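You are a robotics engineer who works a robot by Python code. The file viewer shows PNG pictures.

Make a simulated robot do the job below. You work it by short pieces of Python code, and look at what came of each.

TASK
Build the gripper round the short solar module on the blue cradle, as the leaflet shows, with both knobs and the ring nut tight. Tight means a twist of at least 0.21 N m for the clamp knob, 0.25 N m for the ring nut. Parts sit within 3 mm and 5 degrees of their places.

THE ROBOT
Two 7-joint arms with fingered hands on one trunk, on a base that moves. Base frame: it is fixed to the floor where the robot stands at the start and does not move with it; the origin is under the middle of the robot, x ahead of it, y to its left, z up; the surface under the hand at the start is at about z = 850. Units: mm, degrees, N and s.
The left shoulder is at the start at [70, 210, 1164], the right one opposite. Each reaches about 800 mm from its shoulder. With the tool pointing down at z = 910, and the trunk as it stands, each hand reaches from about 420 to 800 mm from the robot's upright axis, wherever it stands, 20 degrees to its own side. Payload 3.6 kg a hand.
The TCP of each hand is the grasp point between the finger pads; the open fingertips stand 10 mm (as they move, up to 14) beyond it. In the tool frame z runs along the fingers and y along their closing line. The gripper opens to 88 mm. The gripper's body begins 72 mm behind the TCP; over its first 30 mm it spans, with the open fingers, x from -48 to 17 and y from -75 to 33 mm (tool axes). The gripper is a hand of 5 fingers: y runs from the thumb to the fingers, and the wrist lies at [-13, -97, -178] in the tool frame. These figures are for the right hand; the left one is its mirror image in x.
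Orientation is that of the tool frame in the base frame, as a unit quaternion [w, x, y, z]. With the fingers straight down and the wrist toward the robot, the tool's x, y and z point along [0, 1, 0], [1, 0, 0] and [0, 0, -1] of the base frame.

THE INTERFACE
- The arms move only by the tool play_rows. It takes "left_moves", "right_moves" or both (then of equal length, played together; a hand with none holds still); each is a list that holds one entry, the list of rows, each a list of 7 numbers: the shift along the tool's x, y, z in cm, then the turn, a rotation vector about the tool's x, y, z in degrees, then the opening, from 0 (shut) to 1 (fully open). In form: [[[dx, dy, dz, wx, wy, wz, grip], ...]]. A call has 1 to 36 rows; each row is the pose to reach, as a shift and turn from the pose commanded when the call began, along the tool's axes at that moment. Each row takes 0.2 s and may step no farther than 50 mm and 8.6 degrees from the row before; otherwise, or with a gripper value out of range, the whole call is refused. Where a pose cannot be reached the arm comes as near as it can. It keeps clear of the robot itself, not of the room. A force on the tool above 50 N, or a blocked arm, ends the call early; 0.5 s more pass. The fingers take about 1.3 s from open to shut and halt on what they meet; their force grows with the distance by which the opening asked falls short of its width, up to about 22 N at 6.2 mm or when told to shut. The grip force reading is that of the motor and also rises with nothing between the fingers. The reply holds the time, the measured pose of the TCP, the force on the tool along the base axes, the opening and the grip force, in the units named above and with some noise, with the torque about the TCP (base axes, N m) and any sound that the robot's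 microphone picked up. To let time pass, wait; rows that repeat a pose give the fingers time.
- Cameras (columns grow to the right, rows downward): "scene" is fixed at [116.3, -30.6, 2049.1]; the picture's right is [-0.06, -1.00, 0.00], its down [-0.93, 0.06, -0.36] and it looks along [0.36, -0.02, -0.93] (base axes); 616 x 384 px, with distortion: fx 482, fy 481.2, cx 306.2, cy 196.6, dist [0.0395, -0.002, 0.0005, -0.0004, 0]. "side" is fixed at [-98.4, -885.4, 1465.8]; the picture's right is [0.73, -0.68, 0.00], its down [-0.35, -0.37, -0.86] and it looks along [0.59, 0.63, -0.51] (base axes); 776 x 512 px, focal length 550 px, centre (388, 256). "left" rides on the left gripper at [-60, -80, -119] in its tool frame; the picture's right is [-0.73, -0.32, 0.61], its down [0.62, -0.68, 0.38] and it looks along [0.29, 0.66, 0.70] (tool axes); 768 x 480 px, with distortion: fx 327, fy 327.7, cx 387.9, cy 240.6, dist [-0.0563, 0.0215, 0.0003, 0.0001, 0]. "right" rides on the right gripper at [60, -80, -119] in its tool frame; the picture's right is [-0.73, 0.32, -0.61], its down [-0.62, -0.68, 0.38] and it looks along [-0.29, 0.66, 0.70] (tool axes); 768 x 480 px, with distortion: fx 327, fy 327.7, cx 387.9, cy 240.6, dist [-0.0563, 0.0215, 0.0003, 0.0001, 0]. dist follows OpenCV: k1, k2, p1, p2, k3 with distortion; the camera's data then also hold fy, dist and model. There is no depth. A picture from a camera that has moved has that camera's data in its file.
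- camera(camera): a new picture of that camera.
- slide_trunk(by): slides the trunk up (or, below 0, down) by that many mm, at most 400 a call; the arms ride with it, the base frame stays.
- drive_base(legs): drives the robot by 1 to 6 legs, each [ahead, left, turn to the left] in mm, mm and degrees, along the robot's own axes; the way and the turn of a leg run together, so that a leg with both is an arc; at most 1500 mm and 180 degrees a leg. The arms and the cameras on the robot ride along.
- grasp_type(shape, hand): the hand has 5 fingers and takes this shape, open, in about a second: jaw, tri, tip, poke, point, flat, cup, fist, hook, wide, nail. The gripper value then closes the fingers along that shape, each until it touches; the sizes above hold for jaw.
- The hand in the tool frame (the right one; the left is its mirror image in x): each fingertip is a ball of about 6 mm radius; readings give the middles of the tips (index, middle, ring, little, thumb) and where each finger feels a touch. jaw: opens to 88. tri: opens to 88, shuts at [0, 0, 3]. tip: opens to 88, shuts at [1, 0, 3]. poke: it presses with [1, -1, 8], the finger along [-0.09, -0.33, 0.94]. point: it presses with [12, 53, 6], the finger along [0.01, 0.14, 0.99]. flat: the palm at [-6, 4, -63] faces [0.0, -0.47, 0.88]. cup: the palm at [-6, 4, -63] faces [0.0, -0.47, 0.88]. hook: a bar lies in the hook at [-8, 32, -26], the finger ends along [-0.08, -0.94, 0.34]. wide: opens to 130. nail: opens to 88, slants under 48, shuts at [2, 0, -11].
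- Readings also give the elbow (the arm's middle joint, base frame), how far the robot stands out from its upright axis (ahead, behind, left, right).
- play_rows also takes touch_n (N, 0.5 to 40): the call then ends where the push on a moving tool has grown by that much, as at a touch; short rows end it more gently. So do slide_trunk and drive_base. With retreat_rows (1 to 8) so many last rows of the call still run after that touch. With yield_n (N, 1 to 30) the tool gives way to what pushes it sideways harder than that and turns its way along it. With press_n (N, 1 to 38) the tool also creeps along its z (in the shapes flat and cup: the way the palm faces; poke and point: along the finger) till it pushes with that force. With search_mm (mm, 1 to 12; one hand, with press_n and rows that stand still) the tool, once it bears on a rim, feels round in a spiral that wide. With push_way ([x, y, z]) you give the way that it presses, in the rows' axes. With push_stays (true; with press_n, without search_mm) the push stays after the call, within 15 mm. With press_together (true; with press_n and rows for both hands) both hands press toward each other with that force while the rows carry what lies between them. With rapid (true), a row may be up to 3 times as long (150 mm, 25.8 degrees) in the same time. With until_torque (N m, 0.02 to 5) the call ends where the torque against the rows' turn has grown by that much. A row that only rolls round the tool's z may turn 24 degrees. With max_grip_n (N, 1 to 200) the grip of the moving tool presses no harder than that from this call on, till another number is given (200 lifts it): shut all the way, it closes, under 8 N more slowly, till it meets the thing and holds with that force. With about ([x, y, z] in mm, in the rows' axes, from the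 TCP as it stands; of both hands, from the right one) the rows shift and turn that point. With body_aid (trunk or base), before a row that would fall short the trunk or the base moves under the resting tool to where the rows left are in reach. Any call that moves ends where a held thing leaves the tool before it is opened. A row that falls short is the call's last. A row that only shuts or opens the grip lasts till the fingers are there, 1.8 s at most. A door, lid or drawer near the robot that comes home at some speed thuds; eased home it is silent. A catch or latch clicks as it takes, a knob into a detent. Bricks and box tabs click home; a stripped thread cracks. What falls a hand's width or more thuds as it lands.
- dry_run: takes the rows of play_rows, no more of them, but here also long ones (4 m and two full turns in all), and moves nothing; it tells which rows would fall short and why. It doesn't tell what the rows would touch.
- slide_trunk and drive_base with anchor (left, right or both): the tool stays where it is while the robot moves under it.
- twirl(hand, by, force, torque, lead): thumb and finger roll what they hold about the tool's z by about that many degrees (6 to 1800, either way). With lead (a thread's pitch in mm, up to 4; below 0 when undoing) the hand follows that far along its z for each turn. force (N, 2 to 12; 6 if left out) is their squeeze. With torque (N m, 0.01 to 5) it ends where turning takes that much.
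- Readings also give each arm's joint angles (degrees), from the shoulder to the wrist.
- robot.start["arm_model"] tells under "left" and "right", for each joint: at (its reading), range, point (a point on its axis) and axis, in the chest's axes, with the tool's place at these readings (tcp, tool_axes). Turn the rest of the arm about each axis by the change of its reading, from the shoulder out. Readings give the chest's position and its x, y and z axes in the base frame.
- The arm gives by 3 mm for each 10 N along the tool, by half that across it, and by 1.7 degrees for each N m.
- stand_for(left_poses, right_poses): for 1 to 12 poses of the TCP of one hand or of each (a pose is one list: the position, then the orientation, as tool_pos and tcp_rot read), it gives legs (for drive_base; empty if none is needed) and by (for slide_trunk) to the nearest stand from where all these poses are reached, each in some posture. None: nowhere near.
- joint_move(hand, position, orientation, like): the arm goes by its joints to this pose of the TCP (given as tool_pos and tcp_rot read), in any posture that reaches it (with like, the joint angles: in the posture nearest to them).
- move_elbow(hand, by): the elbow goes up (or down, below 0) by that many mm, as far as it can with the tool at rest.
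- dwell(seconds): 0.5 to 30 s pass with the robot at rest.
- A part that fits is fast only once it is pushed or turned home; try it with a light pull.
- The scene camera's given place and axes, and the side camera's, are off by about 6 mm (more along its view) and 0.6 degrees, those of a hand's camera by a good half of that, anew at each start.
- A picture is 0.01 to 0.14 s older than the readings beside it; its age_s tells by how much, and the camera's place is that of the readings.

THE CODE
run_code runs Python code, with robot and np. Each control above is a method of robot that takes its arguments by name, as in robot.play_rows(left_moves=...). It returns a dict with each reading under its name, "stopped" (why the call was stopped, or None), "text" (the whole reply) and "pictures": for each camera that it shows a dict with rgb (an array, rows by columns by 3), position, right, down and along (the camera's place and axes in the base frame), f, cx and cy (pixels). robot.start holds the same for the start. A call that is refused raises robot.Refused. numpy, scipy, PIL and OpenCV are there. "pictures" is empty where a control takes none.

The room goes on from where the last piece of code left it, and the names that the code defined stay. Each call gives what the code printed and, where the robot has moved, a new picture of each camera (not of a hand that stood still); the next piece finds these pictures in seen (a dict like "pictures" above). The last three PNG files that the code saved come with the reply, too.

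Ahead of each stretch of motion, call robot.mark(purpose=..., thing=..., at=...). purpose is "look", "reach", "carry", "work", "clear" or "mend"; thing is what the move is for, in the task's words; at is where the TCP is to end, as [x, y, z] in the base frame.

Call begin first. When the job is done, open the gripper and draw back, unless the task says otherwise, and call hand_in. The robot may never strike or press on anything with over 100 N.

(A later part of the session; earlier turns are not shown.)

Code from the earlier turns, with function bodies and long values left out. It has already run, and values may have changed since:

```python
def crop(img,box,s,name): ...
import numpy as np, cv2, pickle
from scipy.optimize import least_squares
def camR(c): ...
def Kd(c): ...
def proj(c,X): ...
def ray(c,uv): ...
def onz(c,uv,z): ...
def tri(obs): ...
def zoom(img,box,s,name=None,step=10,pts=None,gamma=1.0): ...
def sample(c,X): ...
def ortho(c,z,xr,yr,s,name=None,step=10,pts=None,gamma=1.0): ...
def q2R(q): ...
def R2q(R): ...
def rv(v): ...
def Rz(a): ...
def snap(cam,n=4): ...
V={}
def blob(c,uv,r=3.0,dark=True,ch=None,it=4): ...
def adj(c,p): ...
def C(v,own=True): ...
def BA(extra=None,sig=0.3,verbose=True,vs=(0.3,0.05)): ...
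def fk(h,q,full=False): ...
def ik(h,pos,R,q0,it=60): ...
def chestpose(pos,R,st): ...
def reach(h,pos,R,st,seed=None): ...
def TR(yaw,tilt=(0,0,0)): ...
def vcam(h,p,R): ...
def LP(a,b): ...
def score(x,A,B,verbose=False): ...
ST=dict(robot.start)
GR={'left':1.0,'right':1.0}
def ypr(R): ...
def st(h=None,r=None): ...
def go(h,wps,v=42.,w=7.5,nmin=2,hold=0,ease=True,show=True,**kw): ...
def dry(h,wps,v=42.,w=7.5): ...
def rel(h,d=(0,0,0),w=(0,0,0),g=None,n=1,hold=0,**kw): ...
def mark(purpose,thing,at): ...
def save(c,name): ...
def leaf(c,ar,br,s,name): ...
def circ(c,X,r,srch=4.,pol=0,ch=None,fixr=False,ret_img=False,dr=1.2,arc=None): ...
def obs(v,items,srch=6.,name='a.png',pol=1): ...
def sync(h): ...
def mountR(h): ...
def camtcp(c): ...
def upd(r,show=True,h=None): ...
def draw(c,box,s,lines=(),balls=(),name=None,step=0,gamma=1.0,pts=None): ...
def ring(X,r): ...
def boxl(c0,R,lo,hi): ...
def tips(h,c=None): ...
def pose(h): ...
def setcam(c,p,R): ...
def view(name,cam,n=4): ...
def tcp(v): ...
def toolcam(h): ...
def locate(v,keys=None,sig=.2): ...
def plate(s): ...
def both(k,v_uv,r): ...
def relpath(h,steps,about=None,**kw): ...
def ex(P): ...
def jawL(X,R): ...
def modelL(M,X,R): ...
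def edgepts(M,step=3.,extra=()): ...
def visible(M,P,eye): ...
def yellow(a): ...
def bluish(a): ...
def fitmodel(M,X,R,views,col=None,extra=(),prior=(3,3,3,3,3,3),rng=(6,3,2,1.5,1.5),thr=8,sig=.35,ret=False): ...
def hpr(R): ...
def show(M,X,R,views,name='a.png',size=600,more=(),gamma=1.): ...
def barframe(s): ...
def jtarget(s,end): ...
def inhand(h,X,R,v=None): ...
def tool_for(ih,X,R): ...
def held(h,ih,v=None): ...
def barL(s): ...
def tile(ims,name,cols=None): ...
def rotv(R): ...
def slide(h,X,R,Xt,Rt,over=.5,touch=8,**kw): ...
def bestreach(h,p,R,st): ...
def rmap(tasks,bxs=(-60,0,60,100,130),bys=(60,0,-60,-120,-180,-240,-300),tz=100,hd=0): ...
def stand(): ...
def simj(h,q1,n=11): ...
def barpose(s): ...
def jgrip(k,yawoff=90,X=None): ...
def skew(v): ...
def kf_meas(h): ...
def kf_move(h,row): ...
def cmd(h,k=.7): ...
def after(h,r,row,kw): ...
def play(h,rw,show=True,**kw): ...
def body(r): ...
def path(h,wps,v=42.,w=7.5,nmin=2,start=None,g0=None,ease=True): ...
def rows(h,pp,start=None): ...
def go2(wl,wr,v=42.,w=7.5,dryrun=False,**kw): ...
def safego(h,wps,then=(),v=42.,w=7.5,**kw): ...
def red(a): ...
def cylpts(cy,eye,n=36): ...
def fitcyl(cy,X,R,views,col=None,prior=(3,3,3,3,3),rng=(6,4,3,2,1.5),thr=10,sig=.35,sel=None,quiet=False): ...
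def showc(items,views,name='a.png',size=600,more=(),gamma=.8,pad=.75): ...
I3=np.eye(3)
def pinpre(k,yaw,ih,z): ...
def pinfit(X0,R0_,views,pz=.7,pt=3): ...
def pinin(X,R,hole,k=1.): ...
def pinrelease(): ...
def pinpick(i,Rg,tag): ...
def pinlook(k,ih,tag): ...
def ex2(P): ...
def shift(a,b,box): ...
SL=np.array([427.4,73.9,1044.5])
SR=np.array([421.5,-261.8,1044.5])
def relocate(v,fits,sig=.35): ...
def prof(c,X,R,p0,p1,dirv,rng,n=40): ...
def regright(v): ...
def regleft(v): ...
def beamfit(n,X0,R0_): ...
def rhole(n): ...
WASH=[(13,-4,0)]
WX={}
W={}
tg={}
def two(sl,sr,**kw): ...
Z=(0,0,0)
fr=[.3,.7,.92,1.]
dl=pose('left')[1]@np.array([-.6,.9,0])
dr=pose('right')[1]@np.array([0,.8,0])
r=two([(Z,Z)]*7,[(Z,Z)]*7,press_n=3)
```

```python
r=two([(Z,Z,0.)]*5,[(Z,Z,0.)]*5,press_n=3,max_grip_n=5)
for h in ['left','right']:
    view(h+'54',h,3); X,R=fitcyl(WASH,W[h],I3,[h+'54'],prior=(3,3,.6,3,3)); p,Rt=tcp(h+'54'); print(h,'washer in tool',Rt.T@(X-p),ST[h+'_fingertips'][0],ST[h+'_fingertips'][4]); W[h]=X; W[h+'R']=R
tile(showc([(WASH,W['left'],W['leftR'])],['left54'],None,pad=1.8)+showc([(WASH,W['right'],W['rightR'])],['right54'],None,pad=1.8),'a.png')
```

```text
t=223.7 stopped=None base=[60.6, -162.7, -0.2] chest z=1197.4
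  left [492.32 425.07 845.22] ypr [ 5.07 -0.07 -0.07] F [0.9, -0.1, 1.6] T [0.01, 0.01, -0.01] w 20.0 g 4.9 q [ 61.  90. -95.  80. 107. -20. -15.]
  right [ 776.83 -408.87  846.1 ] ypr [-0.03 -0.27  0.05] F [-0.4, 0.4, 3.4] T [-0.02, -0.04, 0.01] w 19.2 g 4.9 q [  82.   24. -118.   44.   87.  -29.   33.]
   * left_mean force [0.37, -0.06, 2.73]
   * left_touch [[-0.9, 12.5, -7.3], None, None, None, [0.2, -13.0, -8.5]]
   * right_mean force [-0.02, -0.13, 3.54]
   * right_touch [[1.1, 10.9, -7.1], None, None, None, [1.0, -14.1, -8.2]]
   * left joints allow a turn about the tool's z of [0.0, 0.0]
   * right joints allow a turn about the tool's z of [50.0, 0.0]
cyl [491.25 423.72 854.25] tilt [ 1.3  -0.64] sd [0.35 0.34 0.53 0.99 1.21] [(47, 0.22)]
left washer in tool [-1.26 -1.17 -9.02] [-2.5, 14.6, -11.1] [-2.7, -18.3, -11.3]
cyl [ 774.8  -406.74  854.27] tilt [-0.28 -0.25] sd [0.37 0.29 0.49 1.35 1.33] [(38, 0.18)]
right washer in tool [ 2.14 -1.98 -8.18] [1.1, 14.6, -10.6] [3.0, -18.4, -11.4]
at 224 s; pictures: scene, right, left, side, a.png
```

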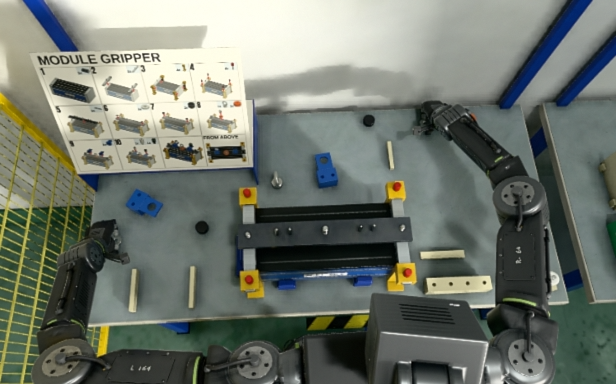

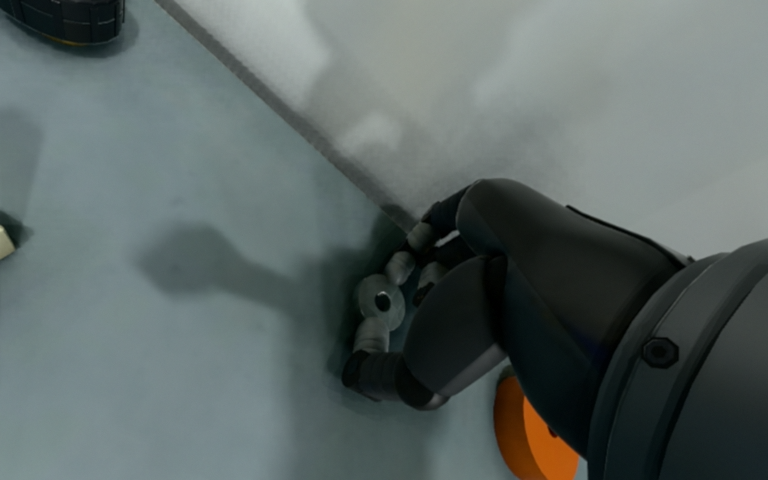

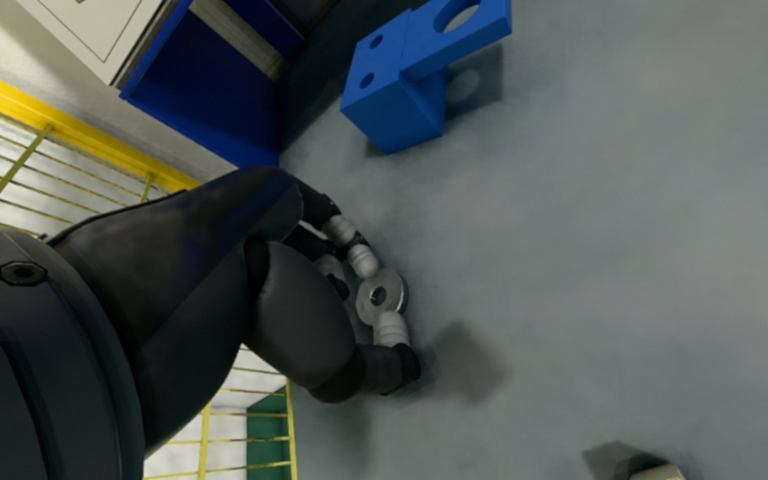

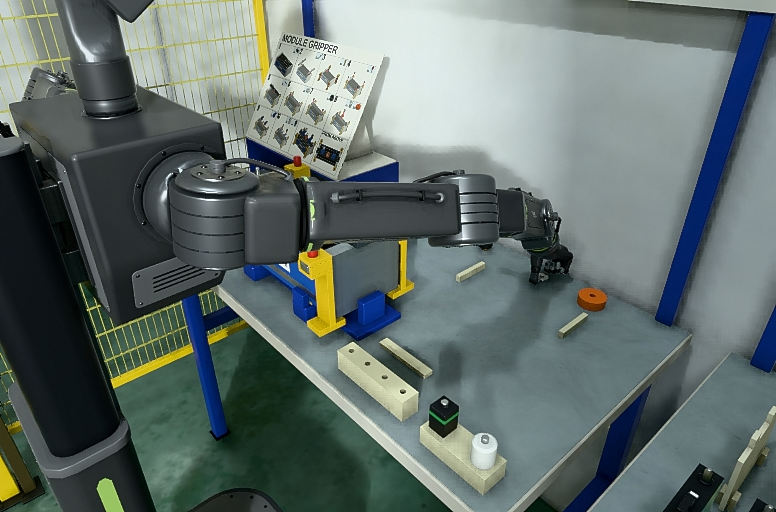

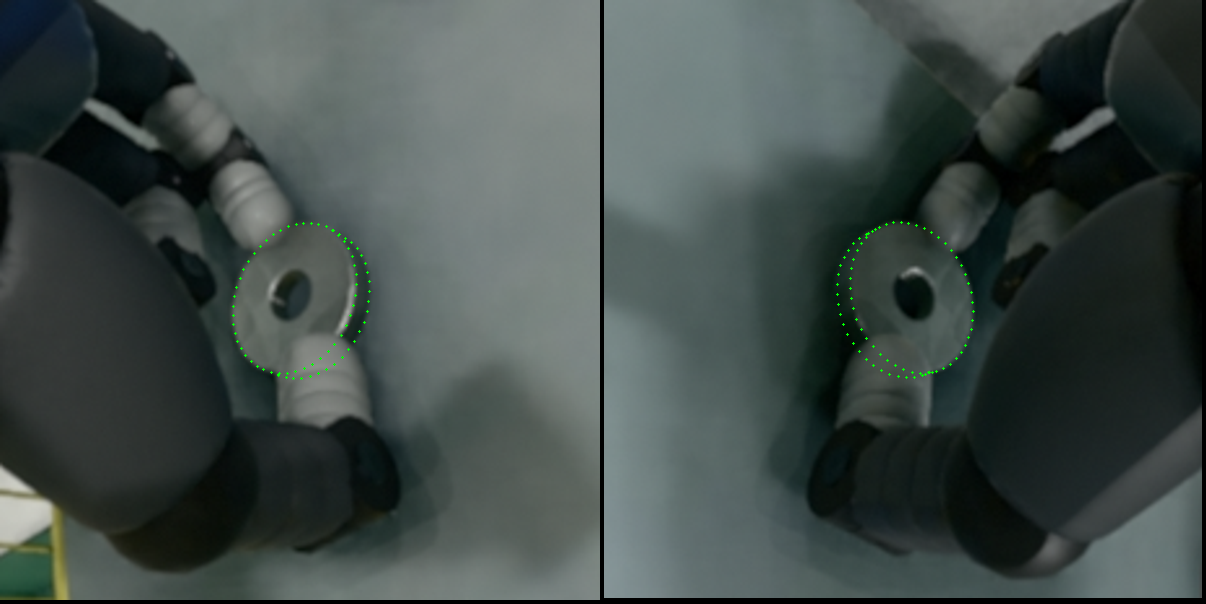

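```python
IH={h:inhand(h,W[h],I3,h+'54') for h in ['left','right']}
mark('carry','washers',pose('right')[0]+[0,0,36])
S=[((0,0,z),Z) for z in(5,12,20,28,34,36)]
r=two(S,S)
for h in ['left','right']:
    view(h+'55',h,3); X,R=held(h,IH[h],h+'55'); X,R=fitcyl(WASH,X,R,[h+'55'],prior=(1,1,1,6,6),rng=(4,3,2,1.5)); p,Rt=tcp(h+'55'); print(h,'washer in tool',Rt.T@(X-p),ST[h+'_fingertips'][0],ST[h+'_fingertips'][4]); W[h]=X; W[h+'R']=R
tile(showc([(WASH,W['left'],W['leftR'])],['left55'],None,pad=1.2)+showc([(WASH,W['right'],W['rightR'])],['right55'],None,pad=1.2),'a.png')
```

```text
t=225.5 stopped=None base=[60.6, -162.7, -0.2] chest z=1198.0
  left [491.23 425.99 882.4 ] ypr [ 5.1  -0.02 -0.03] F [0.5, 0.3, -0.4] T [-0.01, -0.01, -0.03] w 19.7 g 4.9 q [ 63.  94. -91.  84. 102. -26. -11.]
  right [ 777.22 -407.84  880.58] ypr [-0.03 -0.2   0.03] F [-0.5, 0.3, 0.8] T [-0.01, 0.03, 0.04] w 18.5 g 5.3 q [  87.   26. -118.   50.   85.  -33.   36.]
   * left_touch [[-0.3, 12.2, -6.8], None, None, None, [-0.1, -12.8, -6.9]]
   * right_touch [[-0.3, 11.6, -6.0], None, None, None, [-1.3, -14.1, -5.3]]
   * left joints allow a turn about the tool's z of [0.0, 0.0]
   * right joints allow a turn about the tool's z of [50.0, -10.0]
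  track err left [-1.09  0.92  1.66  0.04  0.05  0.03]
  track err right [ 0.39  1.03 -0.5  -0.01  0.07 -0.  ]
cyl [490.34 424.68 890.72] tilt [2.02 2.88] sd [0.45 0.35 0.61 1.26 1.45] [(46, 0.25)]
left washer in tool [-1.22 -1.   -8.32] [-2.0, 15.0, -10.2] [-2.7, -18.3, -11.3]
cyl [ 775.66 -405.13  888.57] tilt [0.65 4.09] sd [0.47 0.47 0.77 2.25 1.9 ] [(26, 0.26)]
right washer in tool [ 2.71 -1.54 -8.  ] [1.1, 14.6, -10.6] [3.0, -18.4, -11.4]
at 226 s; pictures: scene, right, left, side, a.png
```

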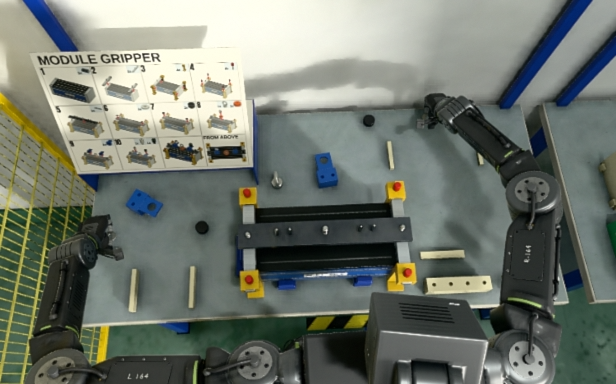

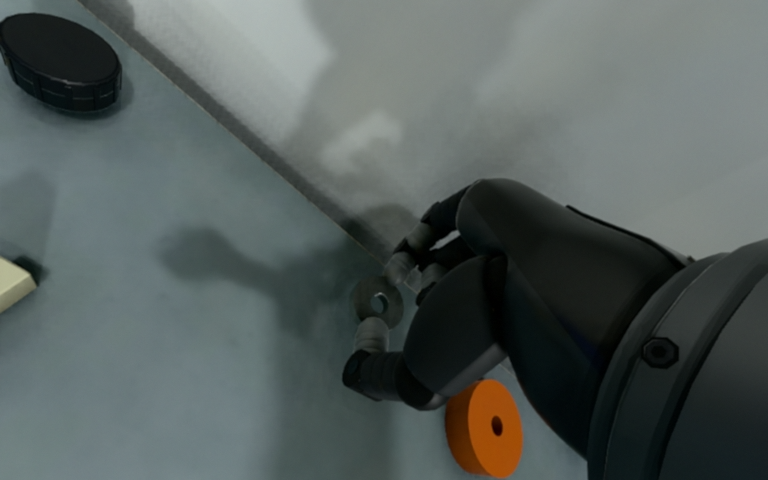

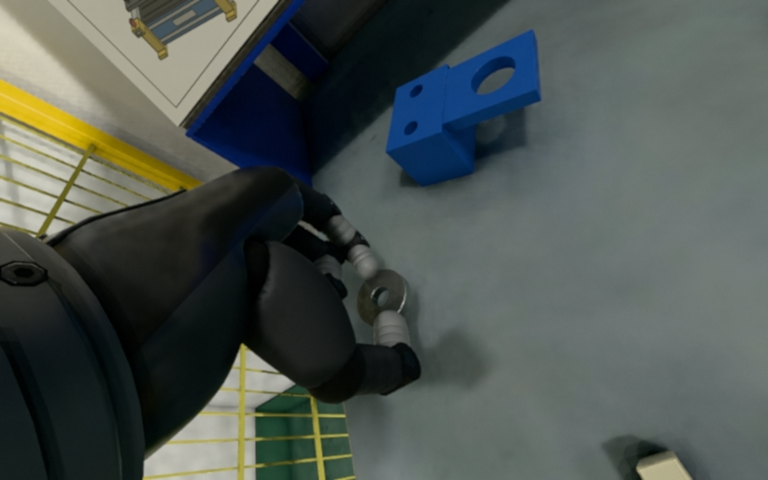

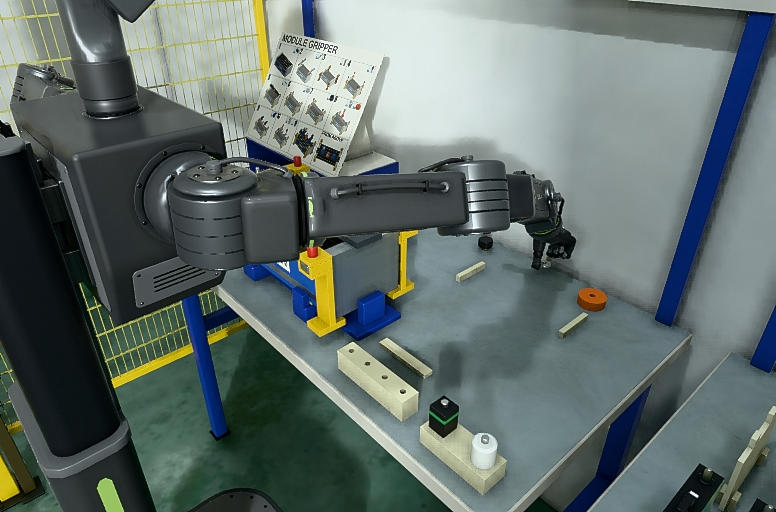

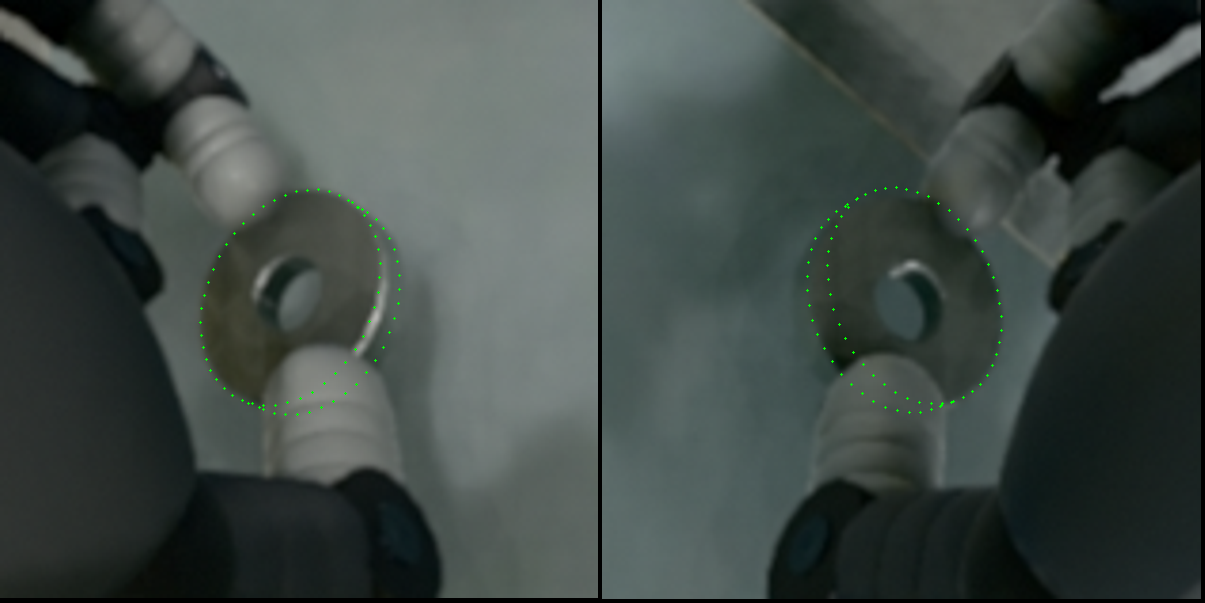

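```python
for h in ['left','right']: view(h+'56',h,10)
ims=[]
for h in ['left','right']:
    c=C(h+'56'); u=proj(c,W[h])[0]; a=np.asarray(c['rgb'],float); box=(u[0]-36,u[1]-36,u[0]+36,u[1]+36)
    sub=a[int(box[1]):int(box[3]),int(box[0]):int(box[2])]; lo,hi=np.percentile(sub,1),np.percentile(sub,92)
    ims.append(zoom(np.clip((a-lo)/(hi-lo),0,1)*255,box,12,step=10))
tile(ims,'a.png')
```

```text
at 226 s; pictures: a.png
```

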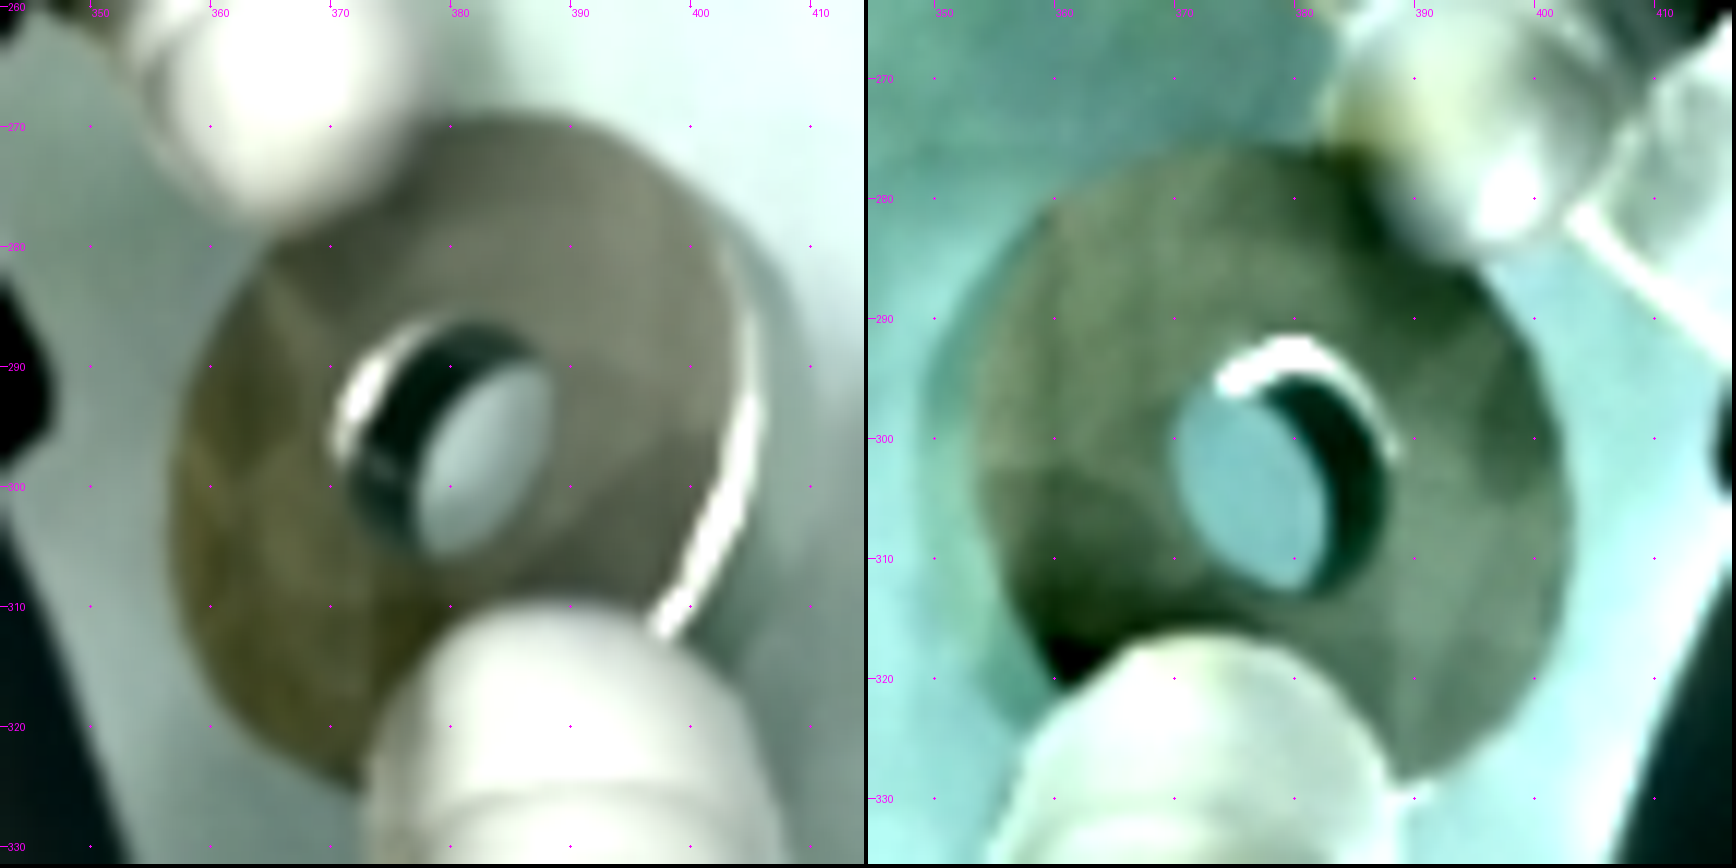

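```python
def fitrings(c,sets,X0,R0_,prior=(2,2,1,15,15),sig=.4,free=()):
    "sets: list of (r,z,pixels)"
    t=np.linspace(0,2*np.pi,721)
    def f(x):
        X=X0+x[:3];R=rv([x[3],x[4],0])@R0_; out=[]
        for i,(r,z,px) in enumerate(sets):
            if i in free: r=r+x[5]
            uv=proj(c,X+np.c_[r*np.cos(t),r*np.sin(t),z+0*t]@R.T); px=np.array(px,float)
            d=np.linalg.norm(px[:,None]-uv[None,:-1],axis=-1); j=d.argmin(1); T=uv[j+1]-uv[j];T/=np.linalg.norm(T,axis=1)[:,None]
            e=px-uv[j]; out.append((e[:,0]*T[:,1]-e[:,1]*T[:,0])/sig)
        return np.concatenate(out+[x[:5]/np.array(prior),[x[5]/.5]])
    o=least_squares(f,np.zeros(6),loss='soft_l1',diff_step=None,x_scale=1.); x=o.x; sd=np.sqrt(np.diag(np.linalg.inv(o.jac.T@o.jac)))
    X=X0+x[:3];R=rv([x[3],x[4],0])@R0_; print('rings',X,'normal',R[:,2],'dr',x[5],'sd',sd,'rms px',np.sqrt(np.mean(o.fun**2))*sig); return X,R
SETS={'left':[(12.85,-.2,[(385,269.3),(392,270.3),(398,274.5),(403.3,282),(404.8,292),(403.3,302),(399,310.5),(365,279),(360,288),(357,297),(356.5,305),(358,313),(362,319.5),(368,324),(372,325.5)]),
 (4.4,-.3,[(371.5,297),(375,290.5),(381,286.2),(386,288),(388.5,293),(387.5,299),(383,304.5),(378,306),(373,303.5)]),
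 (4.4,-3.7,[(386,289.5),(381,292),(378,297),(377,302),(378,305.5)]),(13,-3.7,[(405,278),(409,285),(410,293),(409,303),(406,311)])],
'right':[(12.85,-.2,[(360,281),(366,277.8),(374,275.7),(382,276),(395,285.5),(399.5,292),(402.3,300),(403.2,307),(402,316),(398,323.5),(393,327.5),(388.5,328.7),(356,288),(353.3,297),(353.5,305),(356,312),(359.5,319)]),
 (4.4,-.3,[(370,301),(371.5,296.5),(380,294.5),(385,297.5),(387.7,304),(386,310.5),(381,313.2),(375.5,311.5),(371.5,307)]),
 (4.4,-3.7,[(376,296.3),(380,299.5),(382.5,305),(382.3,310),(381,312.5)]),(13,-3.7,[(355,285),(350.5,292),(348.6,300),(349,309),(352,317),(357,323.5)])]}
WASH2=[(13,-4,0),(4.4,-.01,0.01)]
ims=[]
for h in ['left','right']:
    X,R=fitrings(C(h+'56'),SETS[h],W[h],I3,free=(1,2)); p,Rt=tcp(h+'56'); print(h,'in tool',Rt.T@(X-p),'normal in tool',Rt.T@R[:,2],'tilt',np.degrees(np.arccos(R[2,2])))
    W[h]=X;W[h+'R']=R; IH[h]=inhand(h,X,R,h+'56')
    ims+=showc([(WASH2,X,R)],[h+'56'],None,pad=.8)
tile(ims,'a.png'); print(IH)
```

```text
rings [489.73 424.09 891.28] normal [ 0.01 -0.07  1.  ] dr -0.05064715376943519 sd [0.39 0.37 0.6  0.87 1.15 0.08] rms px 0.4260566874793987
left in tool [-1.76 -1.66 -8.87] normal in tool [-0.07  0.   -1.  ] tilt 4.2515688105124285
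rings [ 774.3  -405.02  887.79] normal [-0.06  0.09  0.99] dr -0.020312725017894807 sd [0.51 0.35 0.76 1.16 1.2  0.08] rms px 0.5638422154250918
right in tool [ 2.82 -2.9  -7.23] normal in tool [ 0.09 -0.05 -0.99] tilt 6.234246249651263
{'left': (array([-1.76, -1.66, -8.87]), array([[-0.09,  0.99, -0.07],
       [ 1.  ,  0.09,  0.  ],
       [ 0.01, -0.07, -1.  ]])), 'right': (array([ 2.82, -2.9 , -7.23]), array([[ 0.  ,  1.  ,  0.09],
       [ 1.  ,  0.  , -0.05],
       [-0.05,  0.09, -0.99]]))}
at 226 s; pictures: a.png
```

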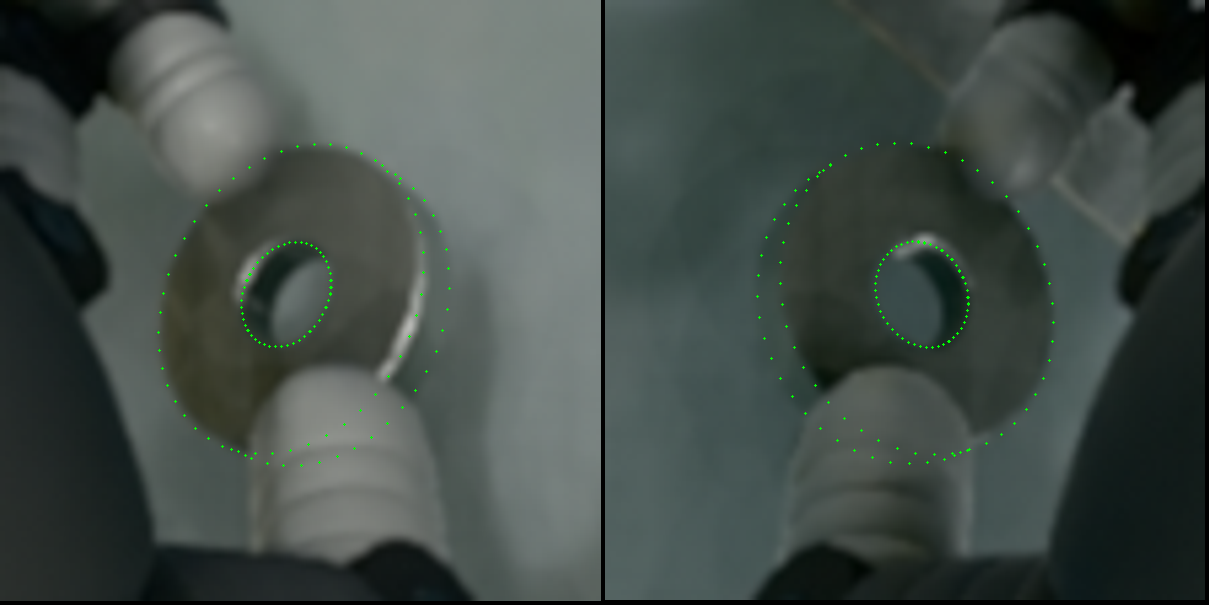

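```python
def level(ih,X,yaw):
    "tool pose that puts the held round part upright at X with the given tool yaw"
    R=TR(yaw); n=R@ih[1][:,2]; ax=np.cross(n,[0,0,1.]); R=rv(np.degrees(np.arcsin(np.linalg.norm(ax)))*ax/(np.linalg.norm(ax)+1e-12))@R
    return np.array(X,float)-R@ih[0],R
SS={'left':SL,'right':SR}
for yl,yr in[(-50,60),(-70,80),(-85,95)]:
    wp={}
    for h,y in(('left',yl),('right',yr)):
        p,R=level(IH[h],SS[h]+[0,0,24],y); p0=pose(h)[0]
        mid=p0+(p-p0)*[.5,.5,.95]
        wp[h]=[(mid,TR(y*.55)),(p,R),(p-[0,0,36],R)]
        print(h,p,ypr(R),bestreach(h,p,R,stand()))
    go2(wp['left'],wp['right'],dryrun=True)
```

```text
left [ 429.33   73.3  1059.53] [-50.    -0.28  -4.27] (np.float64(8.601682760243449), array([ 88.26,  89.15, -79.85, 135.4 , 102.28, -59.01,  -3.24]))
right [ 424.6  -260.69 1060.9 ] [60.    3.07  5.35] (np.float64(8.198489254930251), array([ 95.92,  60.56, -86.78, 135.8 ,  93.17, -59.75,  18.37]))
15 every row is in reach
left fingertips at the last pose, as now bent (base frame): [[437.0, 60.0, 1032.0], [435.0, 81.0, 1069.0], [444.0, 93.0, 1074.0], [452.0, 99.0, 1077.0], [416.0, 86.0, 1032.0]]
right fingertips at the last pose, as now bent (base frame): [[431.0, -247.0, 1036.0], [435.0, -267.0, 1073.0], [446.0, -275.0, 1078.0], [455.0, -281.0, 1081.0], [415.0, -275.0, 1038.0]]
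left [ 429.01   72.68 1059.53] [-70.    -0.28  -4.27] (np.float64(15.151519760854825), array([ 76.99,  84.41, -68.65, 127.95, 114.8 , -65.85, -27.93]))
right [ 424.03 -259.7  1060.9 ] [80.    3.07  5.35] (np.float64(14.991035976748265), array([ 94.54,  57.88, -86.15, 129.01, 107.29, -61.65,  -9.21]))
15 every row is in reach
left fingertips at the last pose, as now bent (base frame): [[432.0, 58.0, 1032.0], [437.0, 78.0, 1069.0], [450.0, 85.0, 1074.0], [460.0, 89.0, 1077.0], [421.0, 89.0, 1032.0]]
right fingertips at the last pose, as now bent (base frame): [[425.0, -244.0, 1036.0], [436.0, -261.0, 1073.0], [449.0, -265.0, 1078.0], [459.0, -268.0, 1081.0], [420.0, -277.0, 1038.0]]
left [ 428.64   72.3  1059.53] [-85.    -0.28  -4.27] (np.float64(9.98431952631779), array([ 92.64,  80.38, -85.53, 122.63, 122.75, -71.02, -44.32]))
right [ 423.4  -259.12 1060.9 ] [95.    3.07  5.35] (np.float64(15.801059637931516), array([ 95.98,  54.6 , -88.35, 123.87, 116.61, -65.2 , -27.76]))
17 every row is in reach
left fingertips at the last pose, as now bent (base frame): [[428.0, 57.0, 1032.0], [438.0, 75.0, 1069.0], [452.0, 79.0, 1074.0], [462.0, 80.0, 1077.0], [425.0, 90.0, 1032.0]]
right fingertips at the last pose, as now bent (base frame): [[421.0, -244.0, 1036.0], [436.0, -258.0, 1073.0], [449.0, -258.0, 1078.0], [460.0, -258.0, 1081.0], [424.0, -276.0, 1038.0]]
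at 226 s; pictures: scene, side
```

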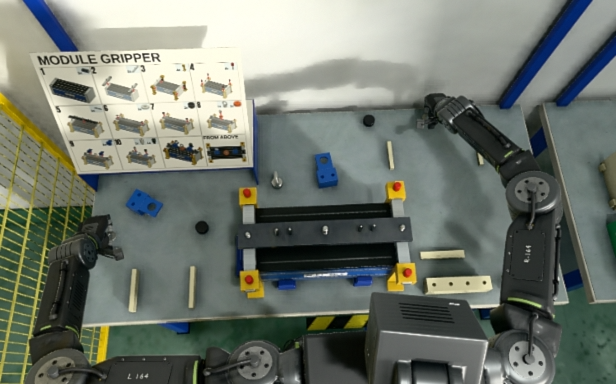

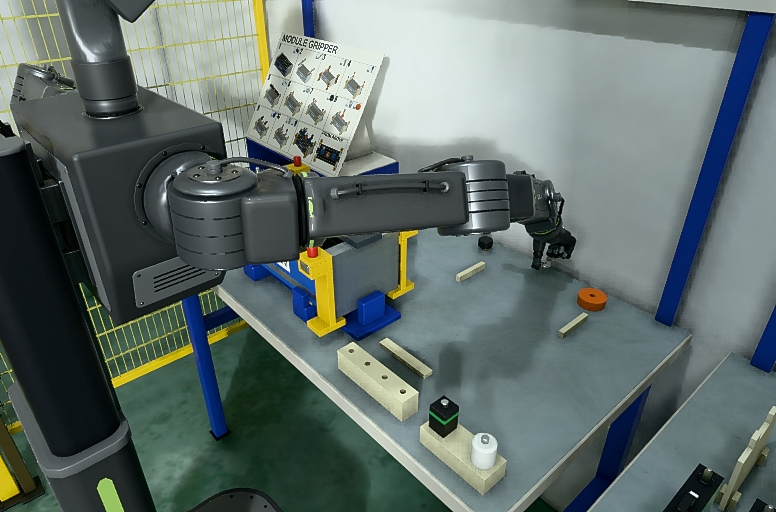

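```python
wp={}
for h,y in(('left',-70),('right',80)):
    p,R=level(IH[h],SS[h]+[0,0,24],y); p0=pose(h)[0]
    wp[h]=[(p0+(p-p0)*[.5,.5,1.0],TR(y*.55)),(p,R)]
mark('carry','washers',wp['right'][-1][0])
go2(wp['left'],wp['right'],v=36,w=6.5)
ims=[]
for h in ['left','right']:
    view(h+'57',h,8); X,R=held(h,IH[h],h+'57'); print(h,X,hpr(R))
    ims+=showc([(WASH2,X,R),([(4,-17,0)],SS[h],I3)],[h+'57'],None,size=800,pad=.8)
tile(ims,'a.png')
```

```text
t=230.0 stopped=None base=[60.6, -162.7, -0.2] chest z=1198.2
  left [ 428.77   71.58 1057.95] ypr [-70.16  -0.29  -4.23] F [-0.6, 0.2, 0.7] T [-0.01, -0.01, 0.01] w 18.0 g 4.6 q [ 75.  85. -66. 128. 115. -66. -29.]
  right [ 425.05 -260.24 1062.4 ] ypr [79.94  3.04  5.46] F [0.3, 0.4, 0.4] T [0.0, -0.01, -0.01] w 18.6 g 5.5 q [ 112.   56. -106.  129.  114.  -52.  -13.]
   * left_touch [[2.0, 12.0, -5.4], None, None, None, [2.4, -12.9, -4.5]]
   * right_touch [[0.3, 10.5, -5.6], None, None, None, [0.7, -14.6, -5.5]]
   * left joints allow a turn about the tool's z of [30.0, -40.0]
   * right joints allow a turn about the tool's z of [190.0, -80.0]
  track err left [-0.35 -0.98 -1.37  0.01 -0.03 -0.16]
  track err right [ 1.11 -0.38  1.49  0.05  0.11 -0.06]
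left [ 427.15   72.81 1066.92] [-75.26   0.    -0.04]
right [ 422.53 -262.34 1070.  ] [79.98  0.05  0.1 ]
at 230 s; pictures: scene, right, left, side, a.png
```

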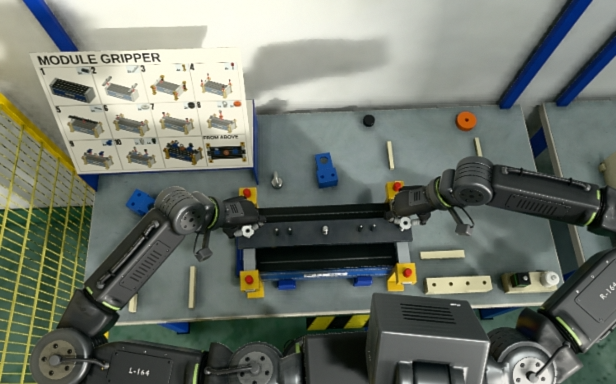

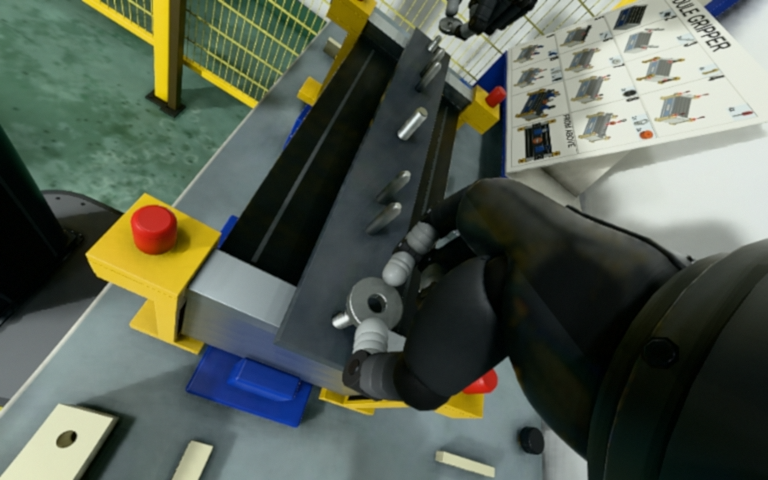

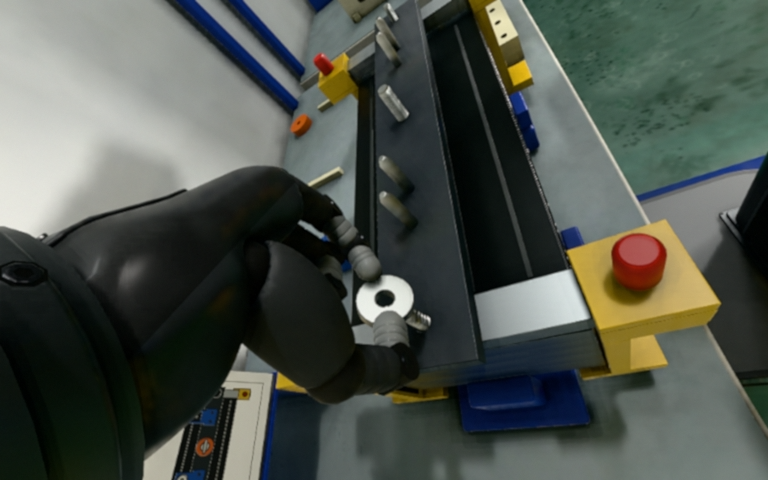

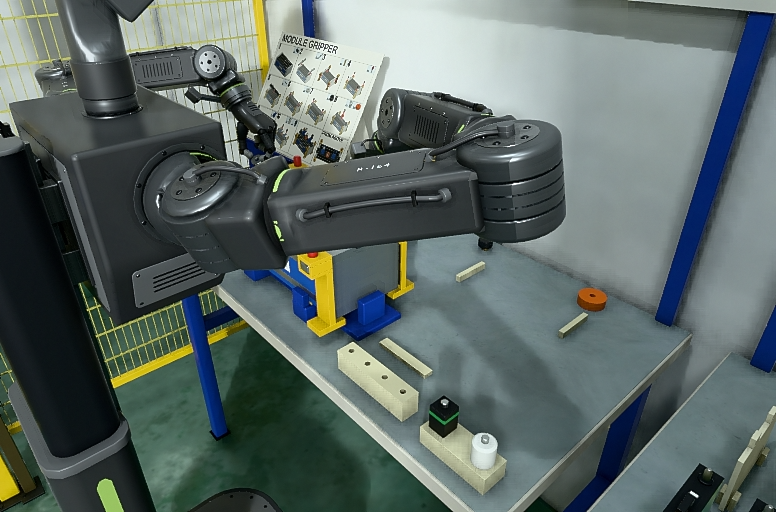

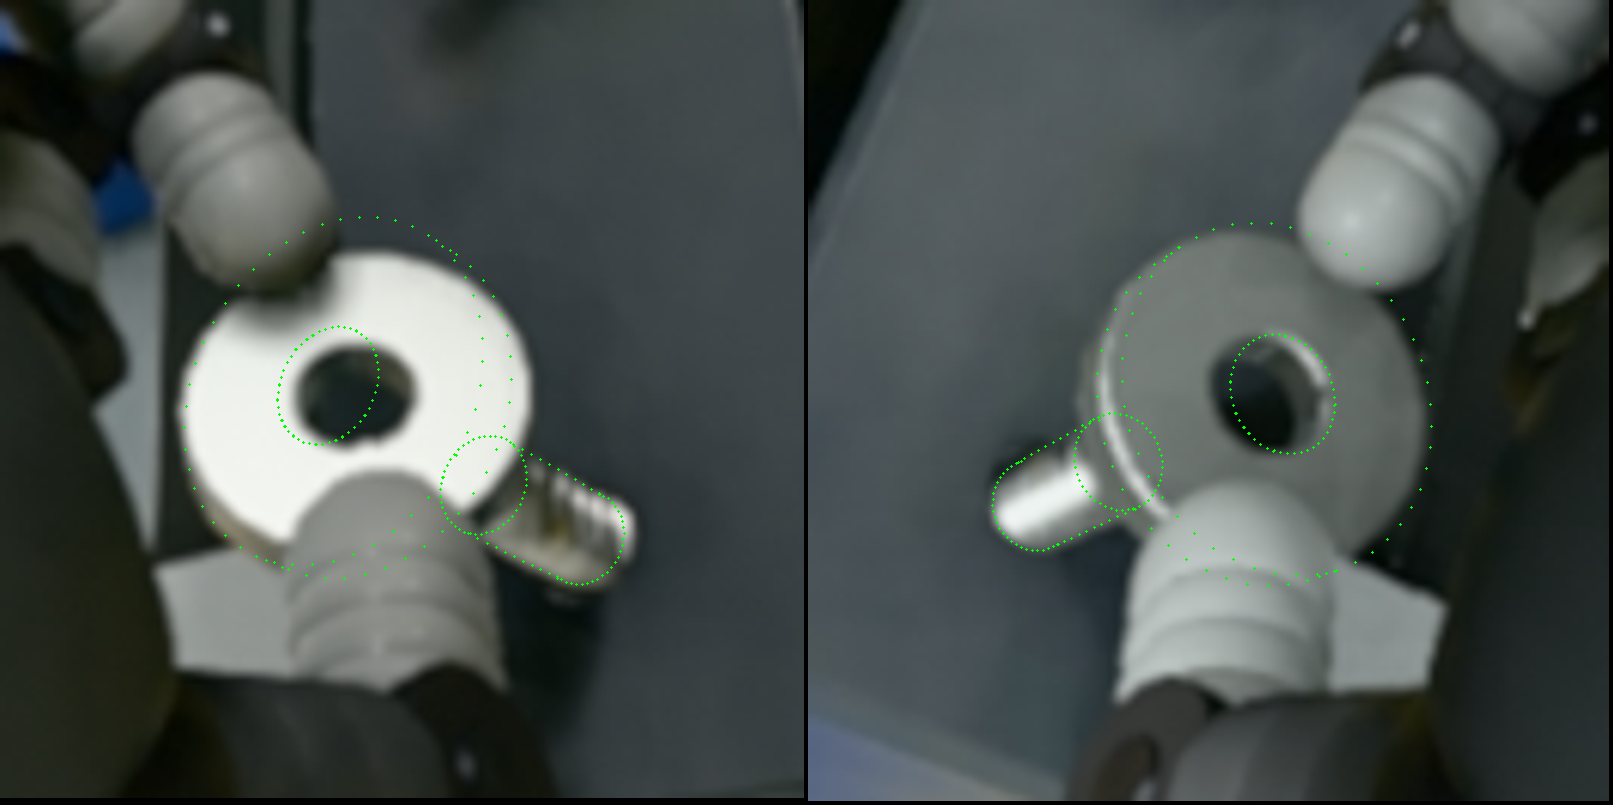

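```python
ims=[]
for h in ['left','right']:
    c=C(h+'57'); X,R=held(h,IH[h],h+'57'); u=proj(c,X)[0]+([10,8] if h=='left' else [-10,8]); a=np.asarray(c['rgb'],float); box=(u[0]-45,u[1]-40,u[0]+45,u[1]+40)
    ims.append(zoom(a,box,10.3,step=10,gamma=.8))
tile(ims,'a.png')
c=C('right57'); u=proj(c,SL+[0,0,15])[0]
c2=C('left57'); u2=proj(c2,SR+[0,0,15])[0]; print(u,u2)
view('scene57','scene',8); view('side57','side',8)
u3=proj(C('scene57'),SL+[0,0,15])[0]; u4=proj(C('scene57'),SR+[0,0,15])[0]
tile([zoom(c,(u[0]-30,max(u[1]-30,0),u[0]+30,max(u[1]-30,0)+60),10,gamma=.7),zoom(V['scene57'],(u3[0]-20,u3[1]-20,u3[0]+20,u3[1]+20),15,gamma=.7),zoom(V['scene57'],(u4[0]-20,u4[1]-20,u4[0]+20,u4[1]+20),15,gamma=.7)],'b.png')
```

```text
[448.94  24.61] [377.73  -9.43]
at 230 s; pictures: a.png, b.png
```

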